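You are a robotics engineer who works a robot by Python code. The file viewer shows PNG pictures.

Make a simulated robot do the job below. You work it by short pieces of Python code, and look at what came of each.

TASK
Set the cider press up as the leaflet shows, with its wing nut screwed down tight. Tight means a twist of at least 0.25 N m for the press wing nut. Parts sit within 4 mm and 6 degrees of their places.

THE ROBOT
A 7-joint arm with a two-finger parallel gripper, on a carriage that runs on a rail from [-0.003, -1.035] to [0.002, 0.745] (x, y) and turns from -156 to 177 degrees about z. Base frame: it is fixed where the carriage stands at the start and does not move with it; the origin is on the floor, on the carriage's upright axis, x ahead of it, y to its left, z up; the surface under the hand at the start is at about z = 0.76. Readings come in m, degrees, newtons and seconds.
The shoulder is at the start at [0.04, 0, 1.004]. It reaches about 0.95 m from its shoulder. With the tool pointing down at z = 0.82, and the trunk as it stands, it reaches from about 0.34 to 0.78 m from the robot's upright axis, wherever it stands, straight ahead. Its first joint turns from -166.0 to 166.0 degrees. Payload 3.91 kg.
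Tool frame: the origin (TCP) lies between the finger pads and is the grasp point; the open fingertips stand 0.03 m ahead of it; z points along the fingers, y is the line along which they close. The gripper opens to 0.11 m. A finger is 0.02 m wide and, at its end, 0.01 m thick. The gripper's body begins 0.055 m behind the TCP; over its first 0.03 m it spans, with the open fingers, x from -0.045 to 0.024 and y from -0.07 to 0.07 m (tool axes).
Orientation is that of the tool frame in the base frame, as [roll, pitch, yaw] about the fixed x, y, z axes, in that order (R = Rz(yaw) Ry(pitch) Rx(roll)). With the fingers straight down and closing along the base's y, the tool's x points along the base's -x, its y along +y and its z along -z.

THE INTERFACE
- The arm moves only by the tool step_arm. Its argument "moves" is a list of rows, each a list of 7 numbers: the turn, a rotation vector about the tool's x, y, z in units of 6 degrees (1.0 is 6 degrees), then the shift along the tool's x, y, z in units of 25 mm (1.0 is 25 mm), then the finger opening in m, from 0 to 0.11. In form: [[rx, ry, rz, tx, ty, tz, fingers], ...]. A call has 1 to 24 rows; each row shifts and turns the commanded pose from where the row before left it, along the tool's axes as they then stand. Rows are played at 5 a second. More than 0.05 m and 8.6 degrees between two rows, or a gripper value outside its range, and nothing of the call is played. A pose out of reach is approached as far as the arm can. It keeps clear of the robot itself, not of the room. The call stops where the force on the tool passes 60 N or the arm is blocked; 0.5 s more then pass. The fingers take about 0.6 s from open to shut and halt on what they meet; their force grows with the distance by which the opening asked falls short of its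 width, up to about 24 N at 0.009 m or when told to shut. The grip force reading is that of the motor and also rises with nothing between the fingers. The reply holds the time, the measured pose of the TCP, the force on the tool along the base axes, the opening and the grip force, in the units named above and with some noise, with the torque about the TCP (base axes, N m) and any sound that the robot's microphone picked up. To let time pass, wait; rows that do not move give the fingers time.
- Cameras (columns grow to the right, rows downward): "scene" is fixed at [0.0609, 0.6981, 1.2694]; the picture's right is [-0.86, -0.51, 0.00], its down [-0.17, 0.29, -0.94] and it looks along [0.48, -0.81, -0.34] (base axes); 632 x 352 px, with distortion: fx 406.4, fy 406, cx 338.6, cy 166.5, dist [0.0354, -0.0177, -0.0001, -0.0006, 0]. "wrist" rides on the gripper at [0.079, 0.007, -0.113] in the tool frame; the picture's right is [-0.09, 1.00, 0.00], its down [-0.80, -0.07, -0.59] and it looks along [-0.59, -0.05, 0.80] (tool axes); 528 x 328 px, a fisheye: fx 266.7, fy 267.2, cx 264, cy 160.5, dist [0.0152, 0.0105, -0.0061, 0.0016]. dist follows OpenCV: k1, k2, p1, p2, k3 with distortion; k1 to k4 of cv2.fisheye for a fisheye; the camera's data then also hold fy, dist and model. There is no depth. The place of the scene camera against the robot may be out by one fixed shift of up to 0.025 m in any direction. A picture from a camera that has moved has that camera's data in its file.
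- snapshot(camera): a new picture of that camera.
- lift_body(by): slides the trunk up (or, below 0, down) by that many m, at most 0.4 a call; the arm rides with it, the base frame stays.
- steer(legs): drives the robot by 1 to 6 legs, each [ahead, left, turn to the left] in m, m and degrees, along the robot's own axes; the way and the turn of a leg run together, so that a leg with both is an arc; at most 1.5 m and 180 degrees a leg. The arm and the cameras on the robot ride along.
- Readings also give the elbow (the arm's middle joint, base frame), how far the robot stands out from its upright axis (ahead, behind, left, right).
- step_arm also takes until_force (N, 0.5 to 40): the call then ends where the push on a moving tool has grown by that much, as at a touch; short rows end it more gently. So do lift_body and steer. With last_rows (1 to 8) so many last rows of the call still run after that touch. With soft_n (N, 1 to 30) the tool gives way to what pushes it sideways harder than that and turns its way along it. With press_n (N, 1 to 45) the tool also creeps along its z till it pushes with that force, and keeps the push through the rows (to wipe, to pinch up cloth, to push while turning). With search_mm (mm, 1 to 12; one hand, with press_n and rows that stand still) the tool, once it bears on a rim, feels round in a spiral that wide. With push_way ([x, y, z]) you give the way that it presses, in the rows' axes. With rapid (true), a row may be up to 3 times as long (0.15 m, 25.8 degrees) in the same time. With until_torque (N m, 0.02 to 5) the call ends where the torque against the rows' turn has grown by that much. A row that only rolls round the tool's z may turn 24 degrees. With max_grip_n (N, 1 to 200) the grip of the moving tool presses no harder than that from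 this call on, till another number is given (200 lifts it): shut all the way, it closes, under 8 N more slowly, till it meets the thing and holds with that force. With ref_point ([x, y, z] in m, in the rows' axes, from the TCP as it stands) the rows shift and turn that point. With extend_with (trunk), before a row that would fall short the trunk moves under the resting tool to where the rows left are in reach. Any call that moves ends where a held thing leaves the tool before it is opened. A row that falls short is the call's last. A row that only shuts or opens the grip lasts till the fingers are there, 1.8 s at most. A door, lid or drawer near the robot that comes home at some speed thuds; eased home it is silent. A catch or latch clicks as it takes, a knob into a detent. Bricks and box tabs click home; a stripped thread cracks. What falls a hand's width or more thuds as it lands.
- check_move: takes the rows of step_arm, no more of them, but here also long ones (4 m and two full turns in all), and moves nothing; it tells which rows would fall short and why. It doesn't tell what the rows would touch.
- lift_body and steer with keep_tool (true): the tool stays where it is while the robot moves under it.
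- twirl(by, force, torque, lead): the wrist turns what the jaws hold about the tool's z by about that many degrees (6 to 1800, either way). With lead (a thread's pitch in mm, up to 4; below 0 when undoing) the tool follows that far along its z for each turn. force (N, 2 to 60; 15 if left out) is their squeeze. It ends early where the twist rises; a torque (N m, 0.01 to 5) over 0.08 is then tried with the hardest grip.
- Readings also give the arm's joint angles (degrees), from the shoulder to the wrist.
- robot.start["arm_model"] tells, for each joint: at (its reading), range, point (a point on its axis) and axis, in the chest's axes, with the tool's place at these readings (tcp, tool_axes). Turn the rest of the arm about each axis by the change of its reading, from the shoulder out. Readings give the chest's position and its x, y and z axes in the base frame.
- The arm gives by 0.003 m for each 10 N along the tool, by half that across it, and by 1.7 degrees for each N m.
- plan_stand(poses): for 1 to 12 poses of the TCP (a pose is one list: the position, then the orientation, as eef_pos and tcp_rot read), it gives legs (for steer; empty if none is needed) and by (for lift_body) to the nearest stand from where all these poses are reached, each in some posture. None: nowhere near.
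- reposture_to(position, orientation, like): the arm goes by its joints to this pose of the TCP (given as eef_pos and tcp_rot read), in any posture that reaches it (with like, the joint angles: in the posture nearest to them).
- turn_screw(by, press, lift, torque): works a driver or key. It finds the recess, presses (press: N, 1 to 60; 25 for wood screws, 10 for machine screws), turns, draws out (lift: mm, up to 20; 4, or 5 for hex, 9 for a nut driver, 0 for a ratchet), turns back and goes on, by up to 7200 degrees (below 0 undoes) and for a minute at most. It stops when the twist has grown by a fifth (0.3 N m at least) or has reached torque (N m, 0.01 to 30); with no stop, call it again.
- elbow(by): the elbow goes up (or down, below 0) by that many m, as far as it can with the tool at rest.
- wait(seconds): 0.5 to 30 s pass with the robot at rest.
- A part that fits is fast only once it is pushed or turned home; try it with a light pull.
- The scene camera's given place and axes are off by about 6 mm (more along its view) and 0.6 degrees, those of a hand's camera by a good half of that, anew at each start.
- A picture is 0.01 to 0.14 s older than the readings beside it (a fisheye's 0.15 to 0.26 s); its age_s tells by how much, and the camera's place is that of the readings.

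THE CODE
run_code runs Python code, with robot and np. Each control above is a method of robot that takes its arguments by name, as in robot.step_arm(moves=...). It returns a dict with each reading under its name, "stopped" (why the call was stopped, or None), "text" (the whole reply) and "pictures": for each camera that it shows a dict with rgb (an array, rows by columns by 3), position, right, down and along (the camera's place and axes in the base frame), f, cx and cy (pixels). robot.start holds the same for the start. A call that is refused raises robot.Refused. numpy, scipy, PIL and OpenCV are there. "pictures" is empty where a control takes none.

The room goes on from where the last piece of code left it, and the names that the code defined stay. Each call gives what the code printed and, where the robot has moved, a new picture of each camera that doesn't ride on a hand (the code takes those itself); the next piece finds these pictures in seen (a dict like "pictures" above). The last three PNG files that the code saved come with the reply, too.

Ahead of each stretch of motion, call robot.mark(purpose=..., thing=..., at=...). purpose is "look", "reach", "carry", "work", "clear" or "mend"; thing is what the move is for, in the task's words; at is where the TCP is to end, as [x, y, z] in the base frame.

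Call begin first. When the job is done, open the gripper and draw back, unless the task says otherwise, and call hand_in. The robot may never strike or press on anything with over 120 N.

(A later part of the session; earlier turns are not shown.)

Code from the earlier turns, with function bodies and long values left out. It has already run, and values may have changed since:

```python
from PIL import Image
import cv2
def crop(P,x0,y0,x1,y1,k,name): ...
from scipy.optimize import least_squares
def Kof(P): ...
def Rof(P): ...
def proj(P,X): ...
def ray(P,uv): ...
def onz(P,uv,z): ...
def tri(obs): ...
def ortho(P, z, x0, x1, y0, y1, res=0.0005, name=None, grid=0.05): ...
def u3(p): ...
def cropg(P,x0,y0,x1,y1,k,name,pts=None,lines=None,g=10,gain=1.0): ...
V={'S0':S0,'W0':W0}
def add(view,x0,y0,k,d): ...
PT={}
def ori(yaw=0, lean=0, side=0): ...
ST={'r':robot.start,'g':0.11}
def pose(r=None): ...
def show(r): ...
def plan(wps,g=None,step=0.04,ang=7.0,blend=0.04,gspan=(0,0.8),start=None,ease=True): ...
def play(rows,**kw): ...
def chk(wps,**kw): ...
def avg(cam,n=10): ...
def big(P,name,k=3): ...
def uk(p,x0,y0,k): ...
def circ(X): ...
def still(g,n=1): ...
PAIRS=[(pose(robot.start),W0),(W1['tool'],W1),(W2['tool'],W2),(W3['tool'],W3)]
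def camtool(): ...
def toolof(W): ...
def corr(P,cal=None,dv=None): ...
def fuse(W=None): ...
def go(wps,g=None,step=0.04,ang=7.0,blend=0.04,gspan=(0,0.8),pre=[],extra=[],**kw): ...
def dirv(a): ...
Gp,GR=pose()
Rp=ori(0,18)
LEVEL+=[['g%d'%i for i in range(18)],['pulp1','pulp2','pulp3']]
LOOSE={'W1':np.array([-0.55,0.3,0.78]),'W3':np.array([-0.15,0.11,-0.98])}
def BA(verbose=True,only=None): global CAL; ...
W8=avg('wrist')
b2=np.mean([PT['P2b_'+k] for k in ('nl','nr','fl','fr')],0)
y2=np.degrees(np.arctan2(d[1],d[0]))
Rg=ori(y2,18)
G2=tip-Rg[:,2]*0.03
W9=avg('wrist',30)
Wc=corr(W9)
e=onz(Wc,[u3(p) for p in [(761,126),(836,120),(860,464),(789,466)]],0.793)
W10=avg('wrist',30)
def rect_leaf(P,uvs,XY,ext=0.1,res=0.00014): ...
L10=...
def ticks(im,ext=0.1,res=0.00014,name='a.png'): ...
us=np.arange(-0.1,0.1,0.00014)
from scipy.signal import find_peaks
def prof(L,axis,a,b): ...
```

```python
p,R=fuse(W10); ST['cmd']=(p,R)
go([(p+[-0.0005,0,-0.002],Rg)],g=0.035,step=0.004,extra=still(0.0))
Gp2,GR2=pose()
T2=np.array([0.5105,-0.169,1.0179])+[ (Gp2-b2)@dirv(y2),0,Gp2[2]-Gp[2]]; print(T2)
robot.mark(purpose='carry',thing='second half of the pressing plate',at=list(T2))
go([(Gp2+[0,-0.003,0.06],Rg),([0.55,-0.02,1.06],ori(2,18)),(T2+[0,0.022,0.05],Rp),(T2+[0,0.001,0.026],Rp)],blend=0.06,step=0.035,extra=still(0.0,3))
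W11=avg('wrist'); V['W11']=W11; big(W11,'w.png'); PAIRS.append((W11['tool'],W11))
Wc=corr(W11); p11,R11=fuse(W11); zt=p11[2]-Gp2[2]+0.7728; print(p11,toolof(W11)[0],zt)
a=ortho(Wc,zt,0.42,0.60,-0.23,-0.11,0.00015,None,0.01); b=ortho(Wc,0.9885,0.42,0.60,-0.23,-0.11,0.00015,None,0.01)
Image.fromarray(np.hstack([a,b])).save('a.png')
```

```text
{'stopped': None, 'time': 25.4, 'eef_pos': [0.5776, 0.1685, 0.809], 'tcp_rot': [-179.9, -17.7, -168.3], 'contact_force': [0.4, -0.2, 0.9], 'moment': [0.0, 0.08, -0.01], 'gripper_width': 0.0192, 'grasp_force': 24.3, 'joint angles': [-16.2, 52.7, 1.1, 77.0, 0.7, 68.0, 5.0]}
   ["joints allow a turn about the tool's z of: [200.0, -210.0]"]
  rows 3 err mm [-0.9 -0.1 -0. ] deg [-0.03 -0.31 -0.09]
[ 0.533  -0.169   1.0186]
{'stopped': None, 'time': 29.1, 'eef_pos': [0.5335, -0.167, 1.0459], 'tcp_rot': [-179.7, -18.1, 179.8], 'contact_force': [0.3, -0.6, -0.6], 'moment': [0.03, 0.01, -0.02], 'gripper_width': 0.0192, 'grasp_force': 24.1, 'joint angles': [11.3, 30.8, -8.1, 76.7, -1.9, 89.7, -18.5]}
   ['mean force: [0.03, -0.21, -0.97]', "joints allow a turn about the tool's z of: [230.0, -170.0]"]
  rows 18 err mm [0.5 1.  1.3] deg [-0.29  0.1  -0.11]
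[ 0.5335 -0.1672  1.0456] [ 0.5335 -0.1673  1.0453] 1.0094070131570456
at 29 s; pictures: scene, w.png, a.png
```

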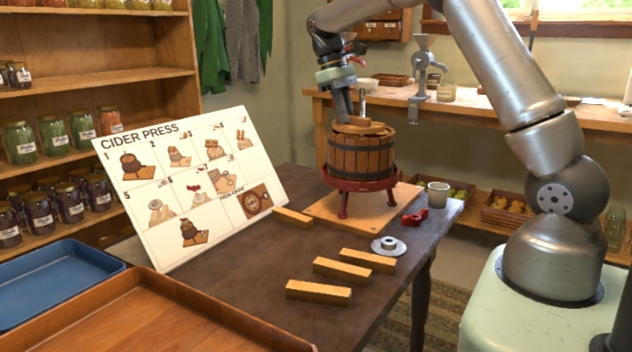

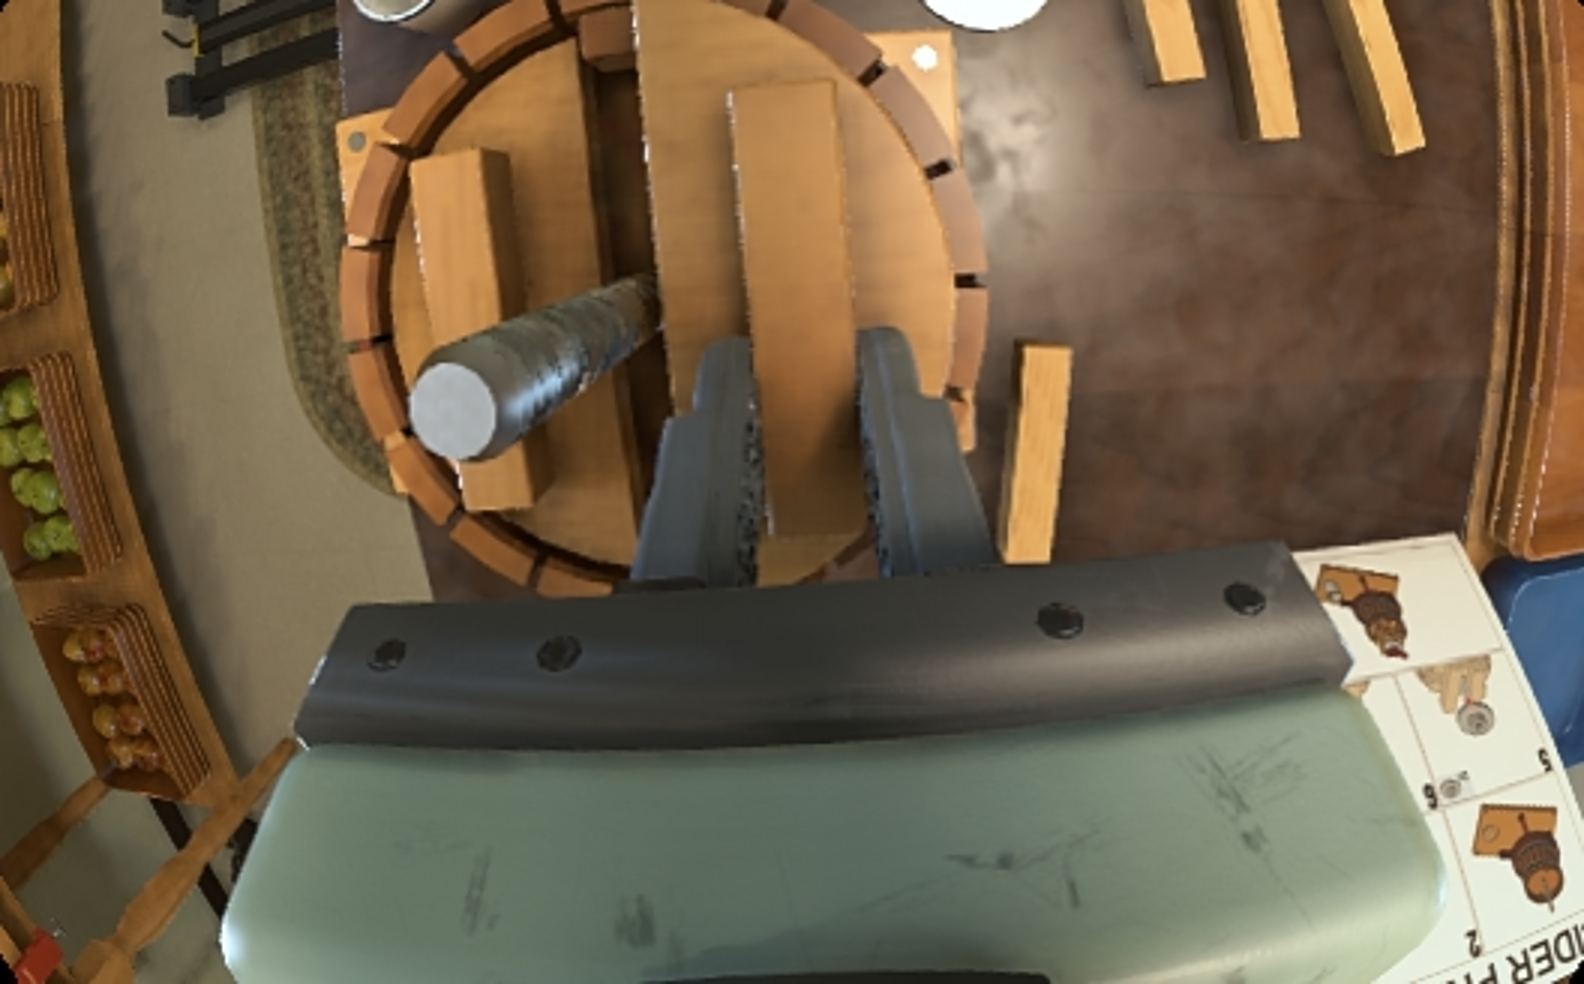

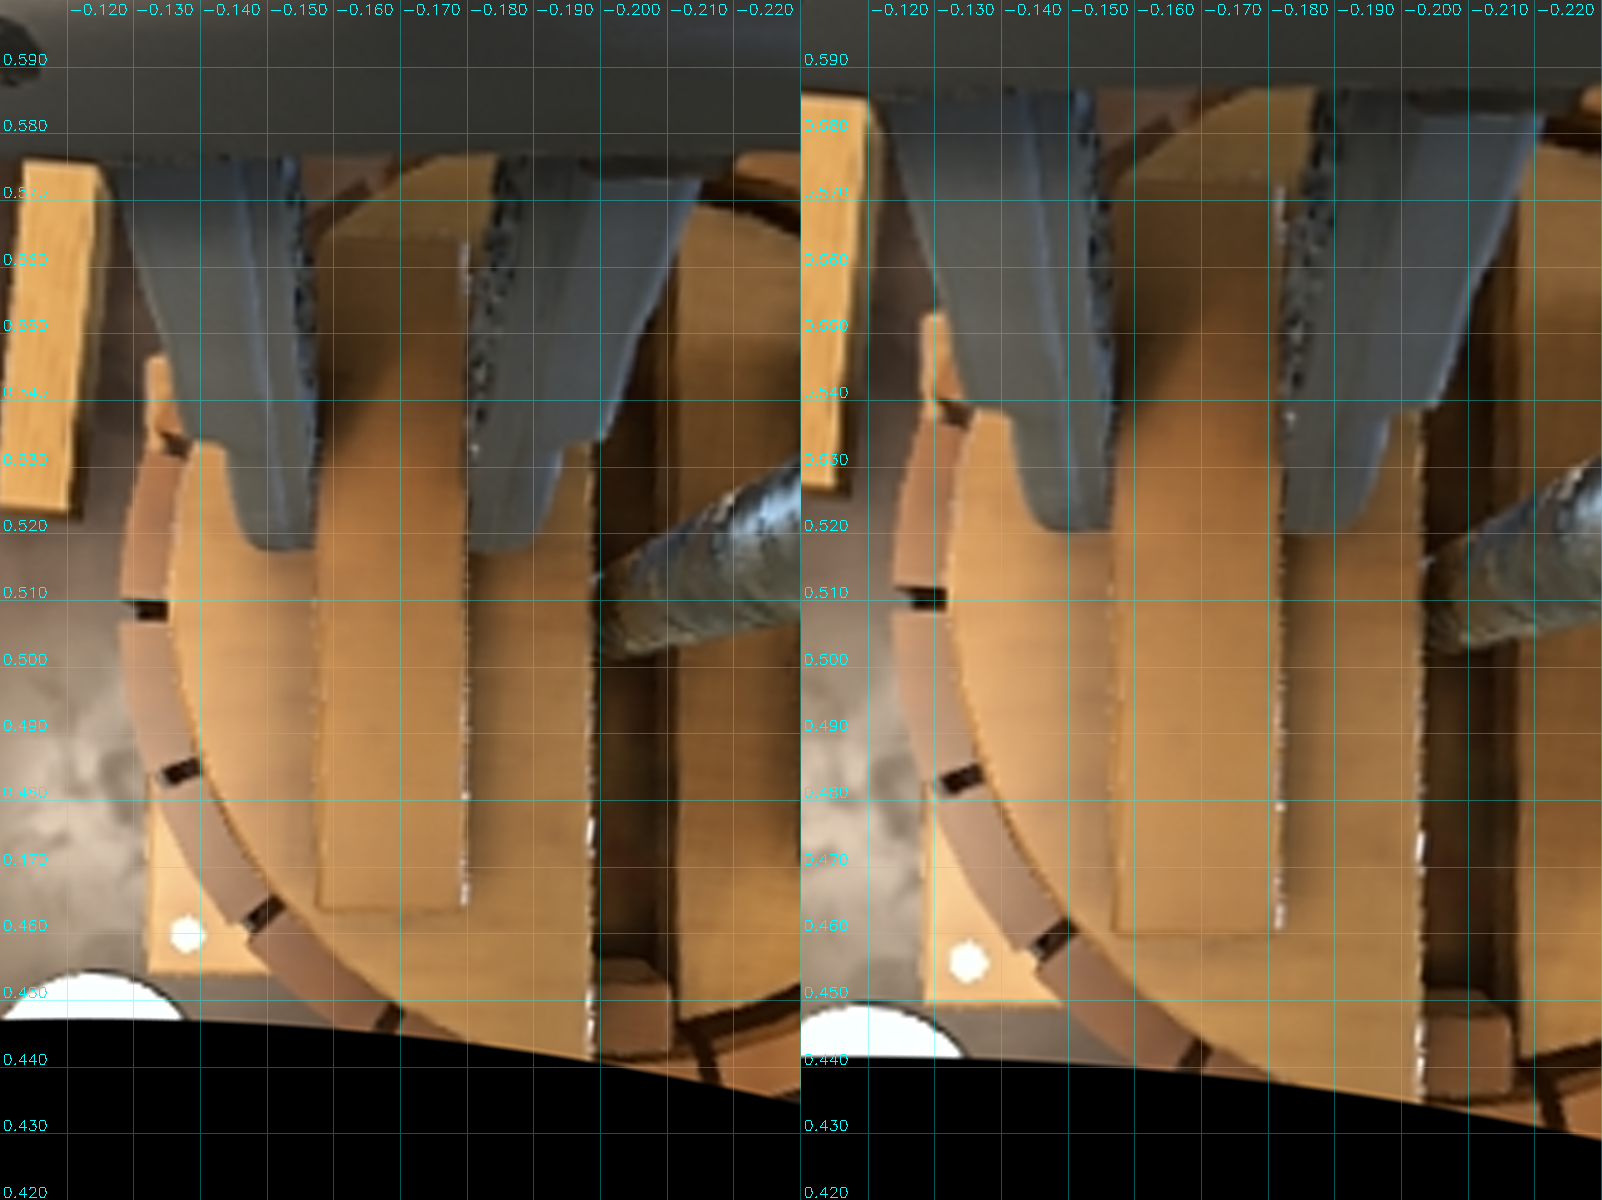

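```python
ST['cmd']=(p11,R11)
T2=p11+[-0.0006,-0.0009,0]; T2[2]=1.0186
go([(T2+[0,0,0.023],Rp),(T2+[0,0,-0.004],Rp)],step=0.004,blend=0.002,until_force=3)
W12=avg('wrist'); big(W12,'w.png')
```

```text
{'stopped': "stopped in row 9: the force on the tool changed by as much as was asked; the commanded pose now lies on the row's line, as far along as the tool got", 'time': 31.6, 'eef_pos': [0.5331, -0.1677, 1.0155], 'tcp_rot': [180.0, -17.8, 180.0], 'contact_force': [-0.1, -0.7, 0.0], 'moment': [0.0, 0.09, -0.02], 'gripper_width': 0.0192, 'grasp_force': 24.3, 'joint angles': [11.6, 31.8, -8.0, 79.8, -1.5, 85.5, -18.7]}
   ["joints allow a turn about the tool's z of: [230.0, -190.0]", "stopped in row 9: the force on the tool changed by as much as was asked; the commanded pose now lies on the row's line, as far along as the tool got"]
  rows 9 err mm [0.2 0.4 0.9] deg [ 0.  -0.2 -0. ]
at 32 s; pictures: scene, w.png
```

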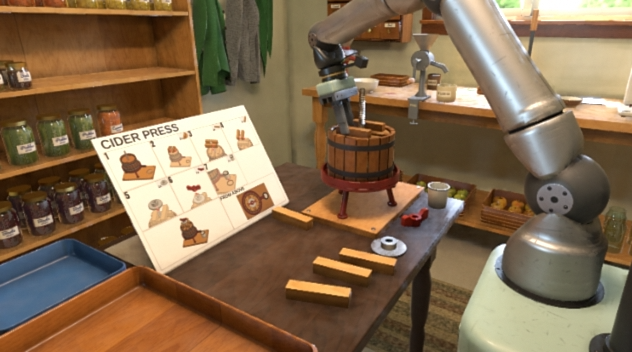

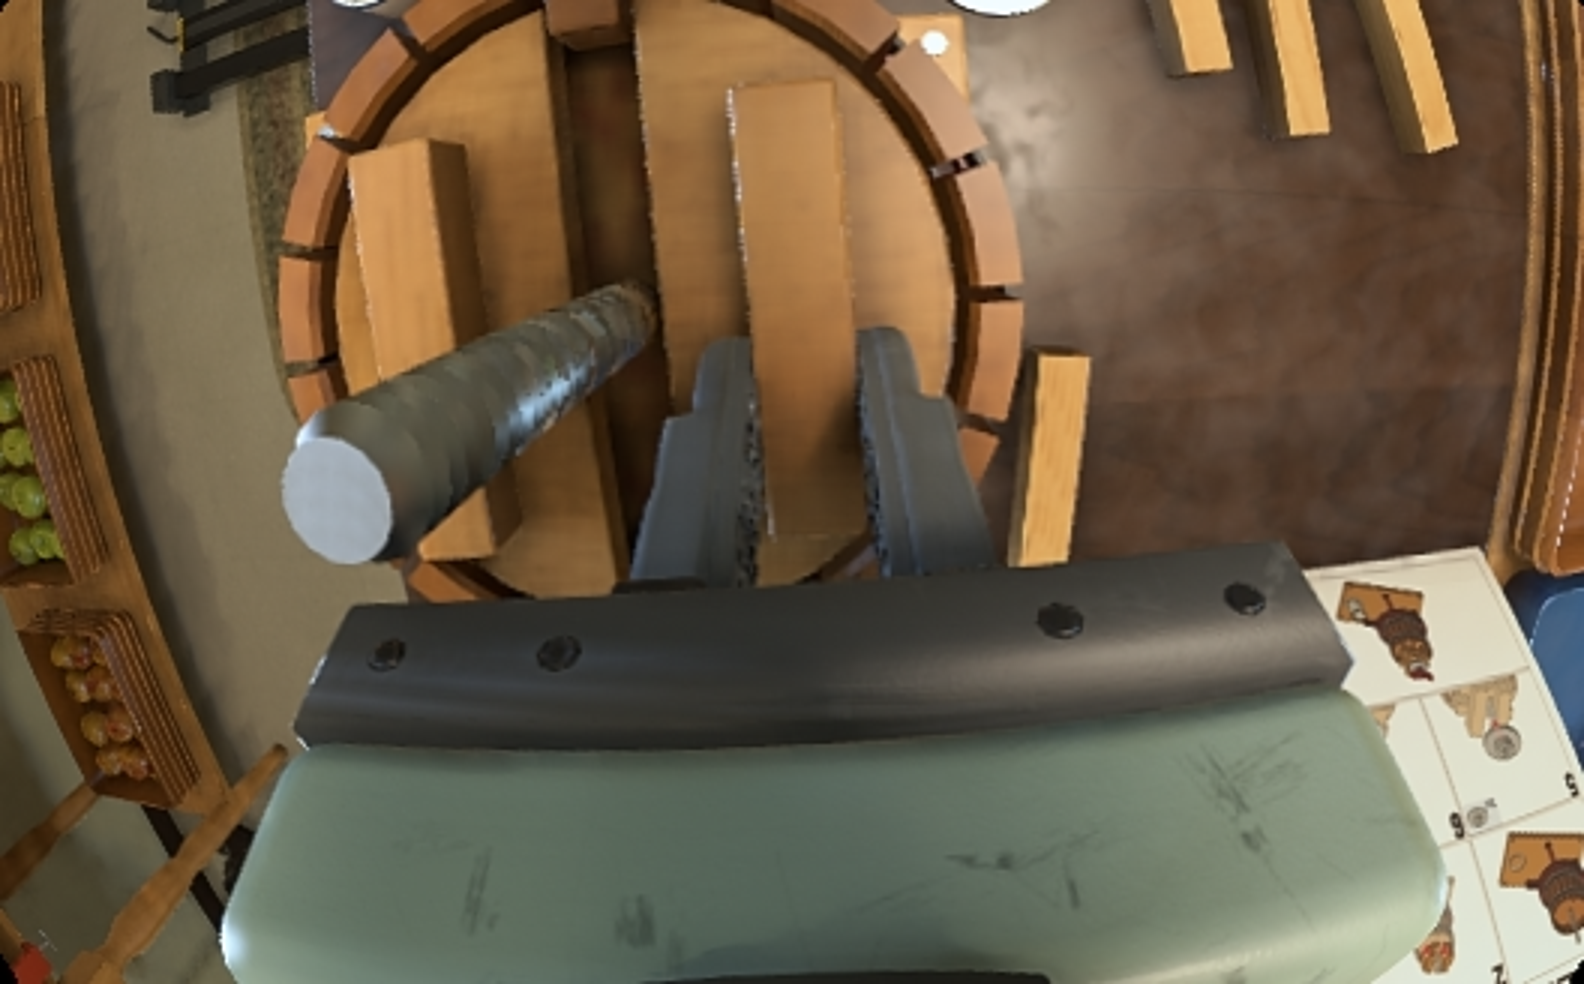

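```python
p,R=fuse(W12); ST['cmd']=(p,R); PAIRS.append((W12['tool'],W12)); V['W12']=W12; V['W8']=W8
def blk(n):
    c=np.mean([PT[n+'_'+k] for k in ('nl','nr','fl','fr')],0); d=PT[n+'_fl']+PT[n+'_fr']-PT[n+'_nl']-PT[n+'_nr']
    return c,np.degrees(np.arctan2(d[1],d[0]))
def fitrect(P,c,yaw,L=0.12,Wd=0.026,name=None,span=0.005,polar=0,mask=None,it=2):
    from scipy.ndimage import map_coordinates, gaussian_filter1d
    c=np.array(c,float); Pc=corr(P); img=P['f32']
    for k in range(it):
        a=dirv(yaw); n=dirv(yaw+90); ts=np.arange(-span,span,0.0001); E={}
        for key,base,out in (('l',[c+s*a+n*Wd/2 for s in np.linspace(-.44,.44,21)*L],n),('r',[c+s*a-n*Wd/2 for s in np.linspace(-.44,.44,21)*L],-n),('f',[c+a*L/2+s*n for s in np.linspace(-.3,.3,7)*Wd],a),('n',[c-a*L/2+s*n for s in np.linspace(-.3,.3,7)*Wd],-a)):
            pts=[]
            for b in base:
                X=b+ts[:,None]*out; uv=proj(Pc,X)
                if uv[:,1].min()<1 or (P['model']=='fisheye' and uv[:,1].max()>188): continue
                pr=np.array([map_coordinates(img[...,ch],[uv[:,1],uv[:,0]],order=1) for ch in range(3)])
                g=gaussian_filter1d(pr,4,axis=1,order=1); s=-g[0] if polar==0 else np.linalg.norm(g,axis=0)
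                pts.append(X[np.argmax(s)])
            E[key]=np.array(pts).reshape(-1,3)
        def f(q):
            a=dirv(q[2]); n=dirv(q[2]+90); cc=np.r_[q[:2],c[2]]
            return np.r_[(E['l']-cc)@n-q[4]/2,(E['r']-cc)@n+q[4]/2,(E['f']-cc)@a-q[3]/2,(E['n']-cc)@a+q[3]/2,(q[3]-L)*0.1,(q[4]-Wd)*0.1]
        s=least_squares(f,[c[0],c[1],yaw,L,Wd],loss='cauchy',f_scale=0.0004,x_scale=[1,1,500,1,1]); c[:2]=s.x[:2]; yaw=s.x[2]; span=min(span,0.002)
    print('rect',c,'yaw %.2f L %.4f W %.4f'%tuple(s.x[2:]),'med',np.median(abs(s.fun)).round(5))
    if name: cropg(P,170,0,370,200,6,name,lines=[proj(Pc,rectpts(c,yaw,s.x[3],s.x[4]))])
    return c,yaw
def rectpts(c,yaw,L=0.12,Wd=0.026):
    a=dirv(yaw)*L/2; n=dirv(yaw+90)*Wd/2; k=[c+a+n,c+a-n,c-a-n,c-a+n,c+a+n]
    return np.concatenate([np.linspace(k[i],k[i+1],12) for i in range(4)])
OFF=0.024; LEAN=12
def bgrasp(c,yaw):
    R=ori(yaw,LEAN); tip=np.array(c)+OFF*dirv(yaw); tip[2]=0.7675
    return tip-R[:,2]*0.03,R
cC,yC=blk('C'); print(cC,yC,blk('A'),blk('B'))
G,Rg=bgrasp(cC,yC)
robot.mark(purpose='clear',thing='second half of the pressing plate',at=list(p))
play(still(0.032))
wp=[(p+[0.008,0.002,0.045],Rp),([0.52,-0.05,1.06],ori(4,16)),(G+[0.008,-0.02,0.14],Rg),(G+[0,0,0.04],Rg)]
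chk(wp)
robot.mark(purpose='reach',thing='first block',at=list(G))
go(wp,g=0.06,gspan=(0.3,0.9),blend=0.03,extra=still(0.06,3))
W13=avg('wrist'); V['W13']=W13; big(W13,'w.png'); PAIRS.append((W13['tool'],W13))
cC2,yC2=fitrect(W13,cC,yC,name='a.png')
```

```text
[0.397  0.1635 0.7857] 18.58888873115855 (array([0.3678, 0.0201, 0.7857]), np.float64(9.52780649570836)) (array([0.3953, 0.0799, 0.7856]), np.float64(7.028526275297023))
{'stopped': None, 'time': 32.1, 'eef_pos': [0.5331, -0.1677, 1.0154], 'tcp_rot': [180.0, -17.8, 180.0], 'contact_force': [-0.2, 0.5, -1.5], 'moment': [0.02, 0.05, 0.0], 'gripper_width': 0.0324, 'grasp_force': 0.1, 'joint angles': [11.6, 31.8, -8.0, 79.8, -1.5, 85.5, -18.7]}
   ['mean force: [0.0, 0.15, -0.13]', "joints allow a turn about the tool's z of: [230.0, -190.0]"]
14 every row is in reach
{'stopped': None, 'time': 35.6, 'eef_pos': [0.4228, 0.1729, 0.8373], 'tcp_rot': [179.8, -11.7, -161.1], 'contact_force': [0.5, 0.6, -0.4], 'moment': [-0.01, -0.02, -0.02], 'gripper_width': 0.0598, 'grasp_force': 0.0, 'joint angles': [-18.6, 30.7, 6.1, 114.6, -2.5, 46.6, 7.3]}
   ['mean force: [0.22, 0.38, -0.09]', "joints allow a turn about the tool's z of: [220.0, -230.0]"]
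  rows 17 err mm [-2.8 -0.3  0.5] deg [ 0.28 -0.22  0.27]
rect [0.3976 0.1638 0.7857] yaw 18.44 L 0.1200 W 0.0258 med 0.00011
at 36 s; pictures: scene, w.png, a.png
```

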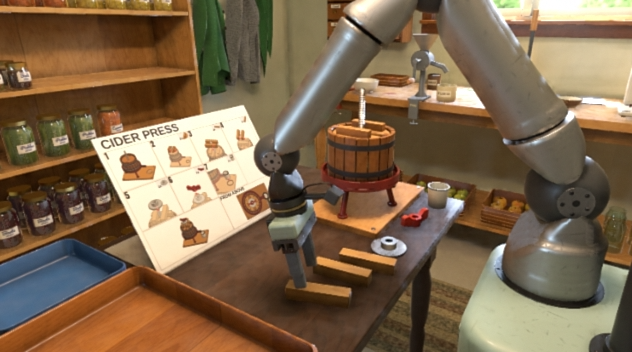

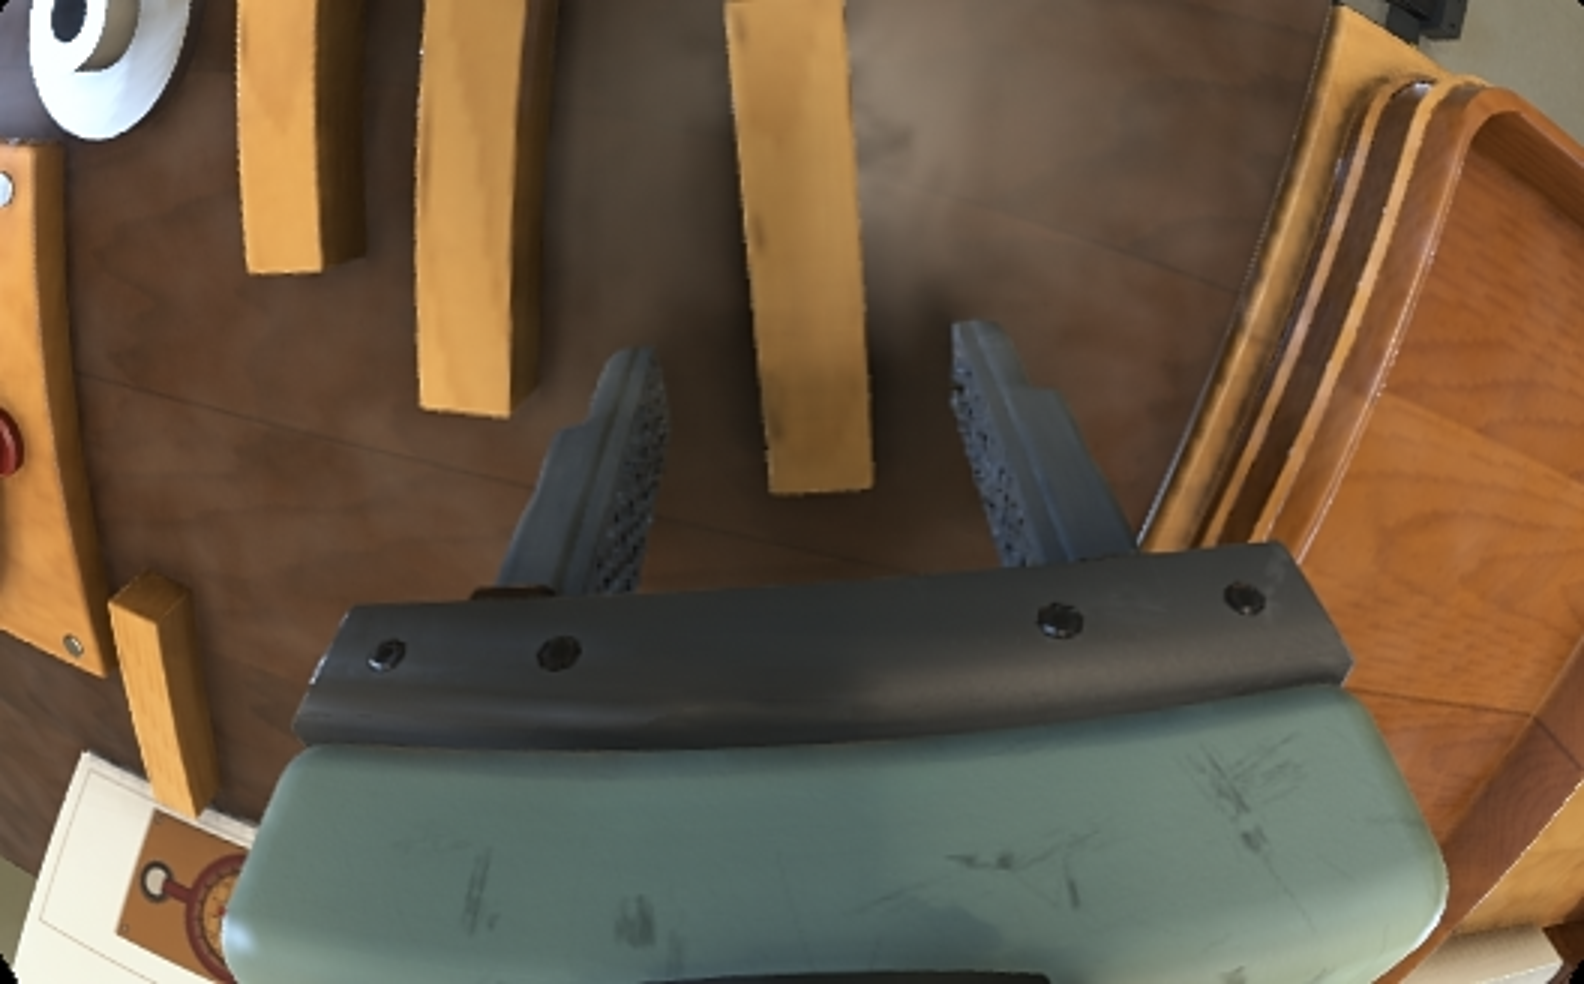

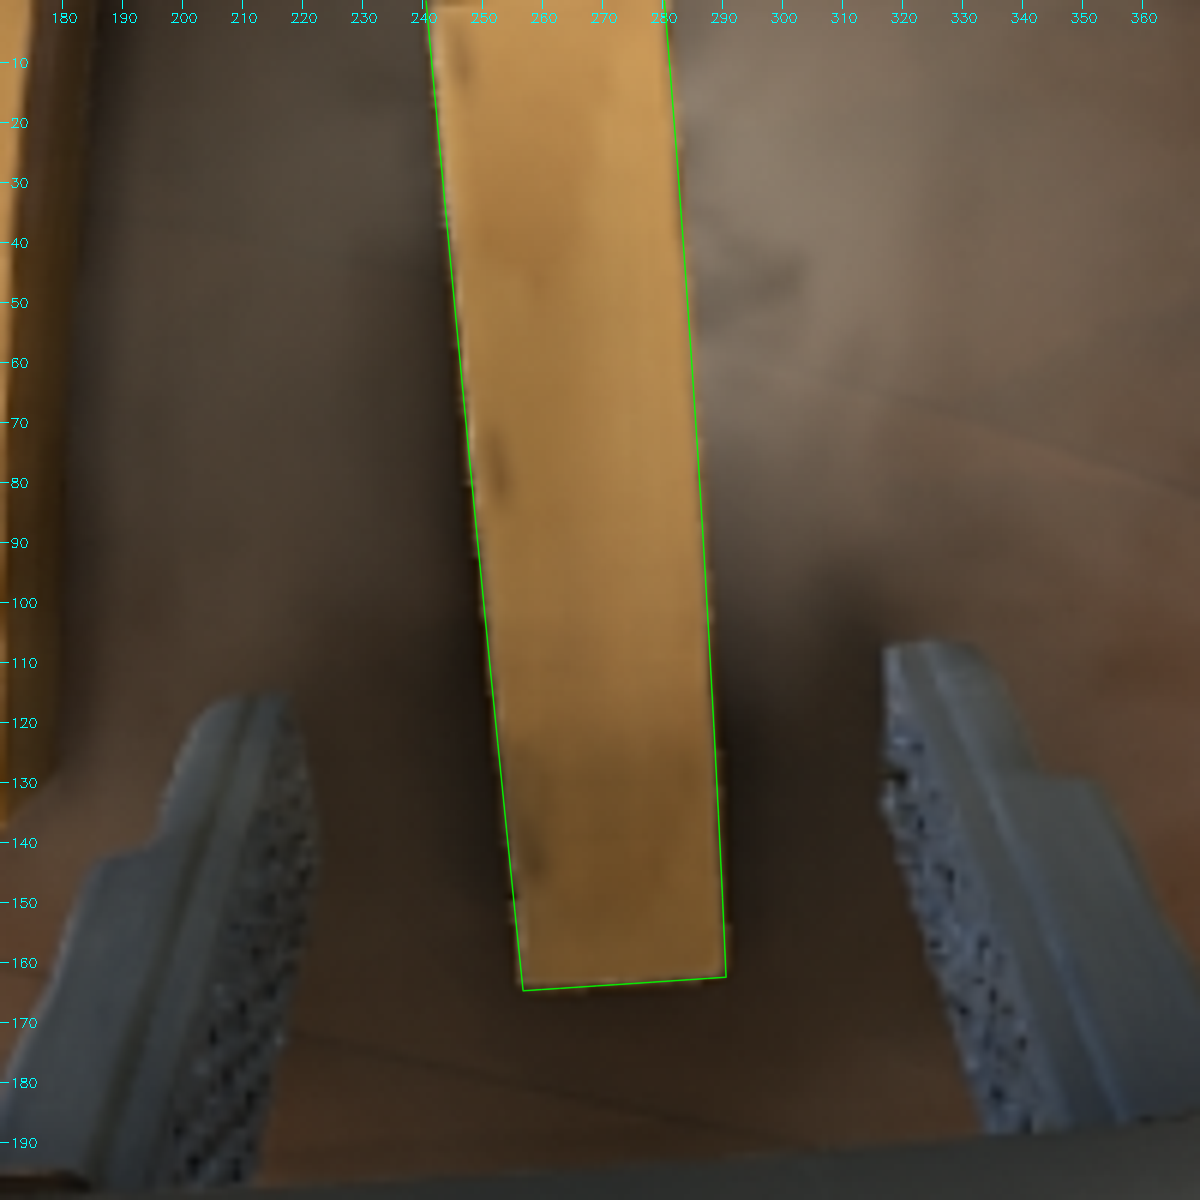

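```python
ST['cmd']=fuse(W13)
G,Rg=bgrasp(cC2,yC2)
r=go([(G,Rg)],g=0.05,step=0.012,until_force=5)
if not r['stopped']:
    play(still(0.0))
    GpC,GRC=pose()
Wx=avg('wrist'); big(Wx,'w.png',2)
add('W8',0,0,3,{'sp_top':(1261,414),'screw2':(462,102),'screw4':(516,474)})
add('W11',0,0,3,{'sp_top':(452.5,411),'screw2':(357,141),'screw1':(924,57),'D_nl':(1072,347),'D_nr':(1025,345),'A_fl':(1206,77),'A_fr':(1164,81),'B_fl':(1300,136),'B_fr':(1262,138),'C_fl':(1425,145),'C_fr':(1397,153),'leaf_bl':(1453,533),'g3':(398,146),'g4':(365,241),'g5':(364,345),'g2':(458,58),'g7':(453,520),'g8':(538,572),'R_nr':(411,162),'R_nl':(479,148),'R_fr':(463,510),'R_fl':(535,505)})
add('W12',0,0,3,{'sp_top':(337,499),'screw1':(934,42),'D_nl':(1089,357),'D_nr':(1039,354),'A_fl':(1232,68),'A_fr':(1186,73),'B_fl':(1331,131),'B_fr':(1290,134),'C_fl':(1458,143),'C_fr':(1428,151),'leaf_bl':(1479,547),'g3':(337,136),'g4':(302,251),'g5':(305,370),'g2':(408,38),'R_nr':(348,156),'R_nl':(428,138),'R_fr':(419,558),'R_fl':(497,554)})
add('W13',0,0,3,{'A_fl':(323,271),'A_fr':(246,272),'B_fl':(510,417),'B_fr':(419,407),'C_fl':(873,488),'C_fr':(770,495),'screw3':(72,645),'washer':(66,15)})
LEVEL.append(['R_nr','R_nl','R_fr','R_fl'])
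BA(only=('sp','scr','g0','g9','g5','R_','A','B','D','wash','nut','cup'))
print(circ([PT[k] for k in PT if k[0]=='g']))
```

```text
{'stopped': None, 'time': 37.6, 'eef_pos': [0.4261, 0.1747, 0.7995], 'tcp_rot': [179.8, -12.0, -161.2], 'contact_force': [0.7, 0.1, -0.2], 'moment': [0.03, 0.0, 0.01], 'gripper_width': 0.0496, 'grasp_force': 0.1, 'joint angles': [-19.0, 35.8, 5.7, 114.1, -3.0, 42.2, 7.7]}
   ["joints allow a turn about the tool's z of: [220.0, -230.0]"]
  rows 5 err mm [-0.2  1.4  2.7] deg [0.19 0.06 0.32]
{'stopped': None, 'time': 38.4, 'eef_pos': [0.4262, 0.1747, 0.7995], 'tcp_rot': [179.8, -11.8, -161.6], 'contact_force': [1.4, 0.1, 0.0], 'moment': [0.01, 0.01, 0.01], 'gripper_width': 0.0253, 'grasp_force': 23.4, 'joint angles': [-19.0, 35.8, 5.7, 114.1, -2.9, 42.2, 7.9]}
   ['mean force: [0.07, -0.11, 0.03]', "joints allow a turn about the tool's z of: [220.0, -230.0]"]
W0 [0.2 0.2 0.2] [-0.03  0.06 -0.1 ]
W1 [-1.1 -0.7  1.4] [0.02 0.01 0.02]
W3 [-0.9  0.1 -4.7] [ 0.01 -0.05 -0.03]
W4 [-0.4  0.   2.6] [-0.01  0.06  0.05]
W5 [-0.5  0.3  0.1] [ 0.07 -0.08  0.03]
W6 [ 0.1  0.  -0.3] [ 0.03 -0.07 -0.02]
W9 [-0.1 -1.7  5.5] [-0.03  0.   -0.08]
W11 [-0.1  0.4  0.1] [-0.09 -0.02  0.09]
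W12 [-0.1 -0.3 -0.4] [0.02 0.06 0.04]
W8 [ 0.6 -0.4 -0.4] [-0.07  0.02 -0.  ]
W13 [-0.3 -0.2  0. ] [ 0.04 -0.01  0.01]
scene [0.0172 0.0166 0.0059] [-0.2707  0.0776 -0.6316] wrist [-0.0011  0.0011 -0.0045] [-0.2308 -0.1238  0.1434] cost 134.6583579372312 637
sd [0.0017 0.0018 0.0015] [0.0005 0.0008 0.0009] [0.0953 0.0753 0.0868]
A_fl [0.4248 0.0432 0.7855] sd [0.8 0.6 0.8] {'S0': 0.2, 'W0': 0.2, 'W5': 0.2, 'W6': 0.2, 'W11': 0.1, 'W12': 0.2, 'W13': 0.2}
A_fr [0.4287 0.0176 0.7858] sd [0.8 0.7 0.8] {'S0': 0.2, 'W0': 0.7, 'W5': 0.1, 'W6': 0.6, 'W11': 0.5, 'W12': 0.4, 'W13': 0.1}
A_nl [0.3065 0.0237 0.7856] sd [1.  1.  0.9] {'S0': 0.2, 'W0': 0.2}
A_nr [ 0.3111 -0.0029  0.7856] sd [1.  1.1 0.9] {'S0': 0.2, 'W0': 0.2}
B_fl [0.453  0.1006 0.7855] sd [0.9 0.6 0.8] {'S0': 0.2, 'W0': 0.0, 'W5': 0.4, 'W6': 0.3, 'W11': 0.1, 'W12': 0.5, 'W13': 0.2}
B_fr [0.456  0.0749 0.7857] sd [0.9 0.6 0.8] {'S0': 0.3, 'W0': 0.5, 'W5': 0.2, 'W6': 0.1, 'W11': 0.3, 'W12': 0.1, 'W13': 0.1}
B_nl [0.3345 0.0861 0.7856] sd [1.  1.  0.9] {'S0': 0.2, 'W0': 0.1}
B_nr [0.3383 0.0594 0.7856] sd [1.  1.  0.9] {'S0': 0.3, 'W0': 0.2}
D_fr [ 0.6819 -0.075   0.7855] sd [1.1 1.  0.9] {'W1': 0.4, 'W9': 0.4}
D_nl [ 0.5649 -0.0382  0.7854] sd [0.9 0.7 0.9] {'S0': 0.5, 'W0': 0.3, 'W1': 0.1, 'W3': 0.6, 'W4': 0.4, 'W9': 0.6, 'W11': 0.1, 'W12': 0.6}
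D_nr [ 0.5628 -0.0637  0.7856] sd [0.9 0.7 0.8] {'S0': 0.2, 'W0': 1.0, 'W1': 0.3, 'W3': 0.2, 'W4': 0.2, 'W9': 0.1, 'W11': 0.3, 'W12': 0.2}
R_fl [ 0.5552 -0.2389  1.0015] sd [1.5 1.6 3.2] {'W11': 0.1, 'W12': 0.1}
R_fr [ 0.5551 -0.2592  1.0015] sd [1.5 1.9 3.2] {'W11': 0.3, 'W12': 0.3}
R_nl [ 0.4667 -0.2389  1.0015] sd [1.  1.6 3.2] {'W11': 0.5, 'W12': 0.4}
R_nr [ 0.4664 -0.2578  1.0015] sd [1.  1.9 3.2] {'W11': 0.3, 'W12': 0.3}
cup [ 0.3381 -0.3511  0.8214] sd [1.1 1.4 1.7] {'W0': 0.4, 'S0': 0.4, 'W5': 0.2}
g0 [ 0.4317 -0.1942  0.9881] sd [0.9 0.8 1.1] {'W5': 0.3, 'W0': 0.6}
g5 [ 0.5106 -0.2878  0.9882] sd [0.9 0.9 1.1] {'W5': 0.4, 'W0': 0.3, 'W11': 0.5, 'W12': 0.4}
g9 [ 0.589  -0.2221  0.9881] sd [1.  0.9 1.1] {'W5': 0.3, 'W0': 0.9}
nut [ 0.3522 -0.2131  0.7832] sd [1.  1.1 1.5] {'W0': 0.4, 'S0': 0.1, 'W5': 0.2}
screw1 [ 0.4152 -0.104   0.7799] sd [0.9 0.7 1.1] {'S0': 0.3, 'W0': 0.3, 'W11': 0.4, 'W12': 0.3}
screw2 [ 0.4146 -0.4086  0.78  ] sd [1.  1.  1.1] {'W0': 0.2, 'S0': 0.5, 'W5': 0.2, 'W6': 0.4, 'W8': 0.3, 'W11': 0.4}
screw3 [ 0.6045 -0.104   0.7799] sd [0.9 0.9 1.1] {'W1': 0.3, 'S0': 0.5, 'W3': 0.3, 'W4': 0.1, 'W9': 0.4, 'W13': 0.1}
screw4 [ 0.6039 -0.4092  0.7799] sd [1.2 1.  1.1] {'W5': 0.4, 'W6': 0.2, 'W8': 0.1}
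sp_top [ 0.5108 -0.2082  1.0937] sd [0.8 0.6 0.9] {'W5': 0.2, 'W0': 0.7, 'S0': 0.4, 'W6': 0.1, 'W8': 0.1, 'W11': 0.2, 'W12': 0.1}
washer [ 0.3593 -0.0688  0.7825] sd [0.9 1.4 1.5] {'S0': 0.1, 'W0': 0.5, 'W13': 0.2}
(array([ 0.5102, -0.2078]), np.float64(0.07995627671179424), array([-0.3,  0.4, -0.3,  0.1,  0.4, -0.5, -0.5,  0.1,  0.8, -0.3,  0.1]))
at 38 s; pictures: scene, w.png
```

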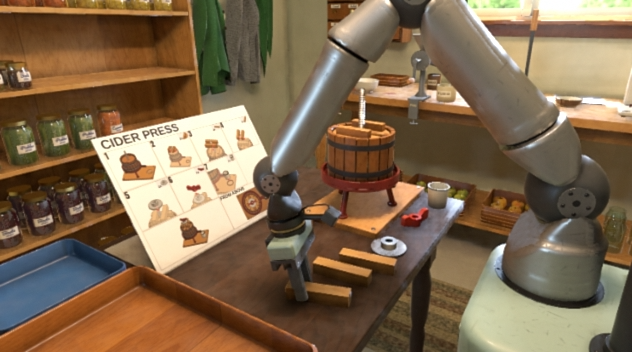

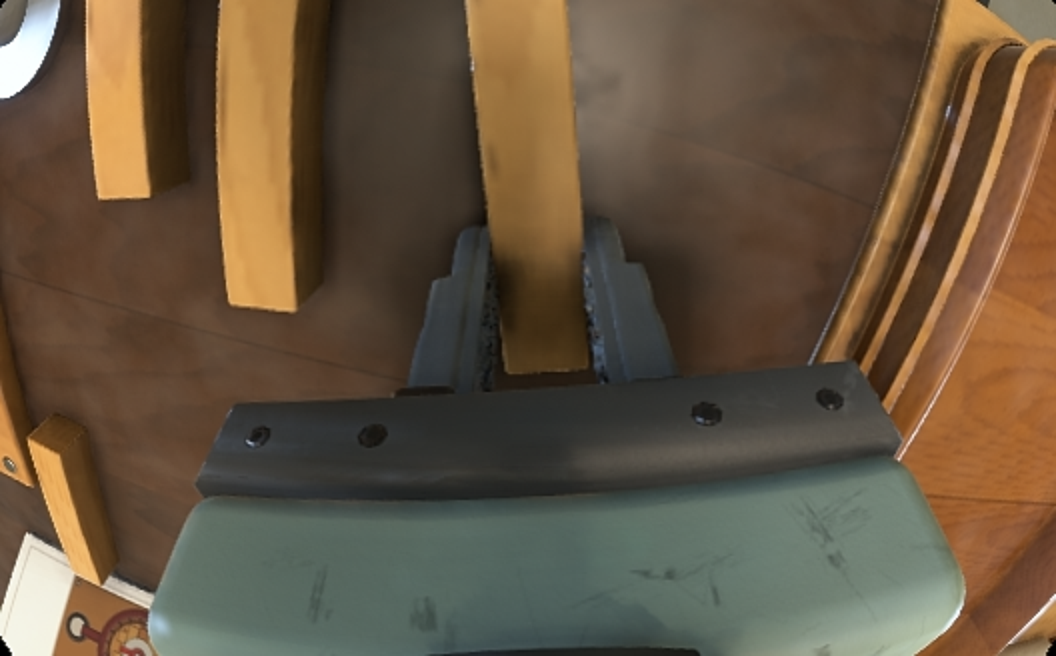

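```python
AX=np.array([0.5105,-0.2084]); ZT=0.7612
def held(Gp,c,yaw): return (Gp-c)@dirv(yaw),Gp[2]-ZT
al,up=held(GpC,cC2,yC2); print(al,up)
R90=ori(90,LEAN)
T=np.array([AX[0]+0.026,AX[1]+al,1.0015+up]); print(T)
ST['cmd']=(ST['cmd'][0],ST['cmd'][1])
wp=[(GpC+[0.002,0,0.07],ori(22,LEAN)),([0.52,0.04,1.06],ori(78,LEAN)),(T+[0.009,0.085,0.024],R90),(T+[0.003,0.015,0.02],R90),(T+[0.001,0,0.01],R90)]
chk(wp,start=ST['cmd'])
robot.mark(purpose='carry',thing='first block',at=list(T))
go(wp,step=0.035,blend=0.05,extra=still(0.0,3))
W14=avg('wrist'); V['W14']=W14; big(W14,'w.png'); PAIRS.append((W14['tool'],W14))
Wc=corr(W14); p,R=fuse(W14); zt=p[2]-up+0.0245; print(p,toolof(W14)[0],zt)
a=ortho(Wc,zt,0.41,0.61,-0.29,-0.12,0.0002,None,0.01); b=ortho(Wc,1.0015,0.41,0.61,-0.29,-0.12,0.0002,None,0.01)
Image.fromarray(np.hstack([a,b])).save('a.png')
```

```text
0.030589330398624003 0.0383
[ 0.5365 -0.1778  1.0398]
17 every row is in reach
{'stopped': None, 'time': 42.7, 'eef_pos': [0.5386, -0.1796, 1.0502], 'tcp_rot': [180.0, -12.0, -90.2], 'contact_force': [0.3, 1.2, 0.6], 'moment': [0.01, 0.03, 0.01], 'gripper_width': 0.0253, 'grasp_force': 24.3, 'joint angles': [19.4, 20.2, 5.3, 91.2, -14.7, 66.3, -98.7]}
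   ['mean force: [0.11, -0.13, -0.43]', "joints allow a turn about the tool's z of: [330.0, -80.0]"]
  rows 21 err mm [ 1.1 -1.8  0.4] deg [-0.   0.  -0.2]
[ 0.5369 -0.1799  1.0508] [ 0.5353 -0.1802  1.0515] 1.0370262334766625
at 43 s; pictures: scene, w.png, a.png
```

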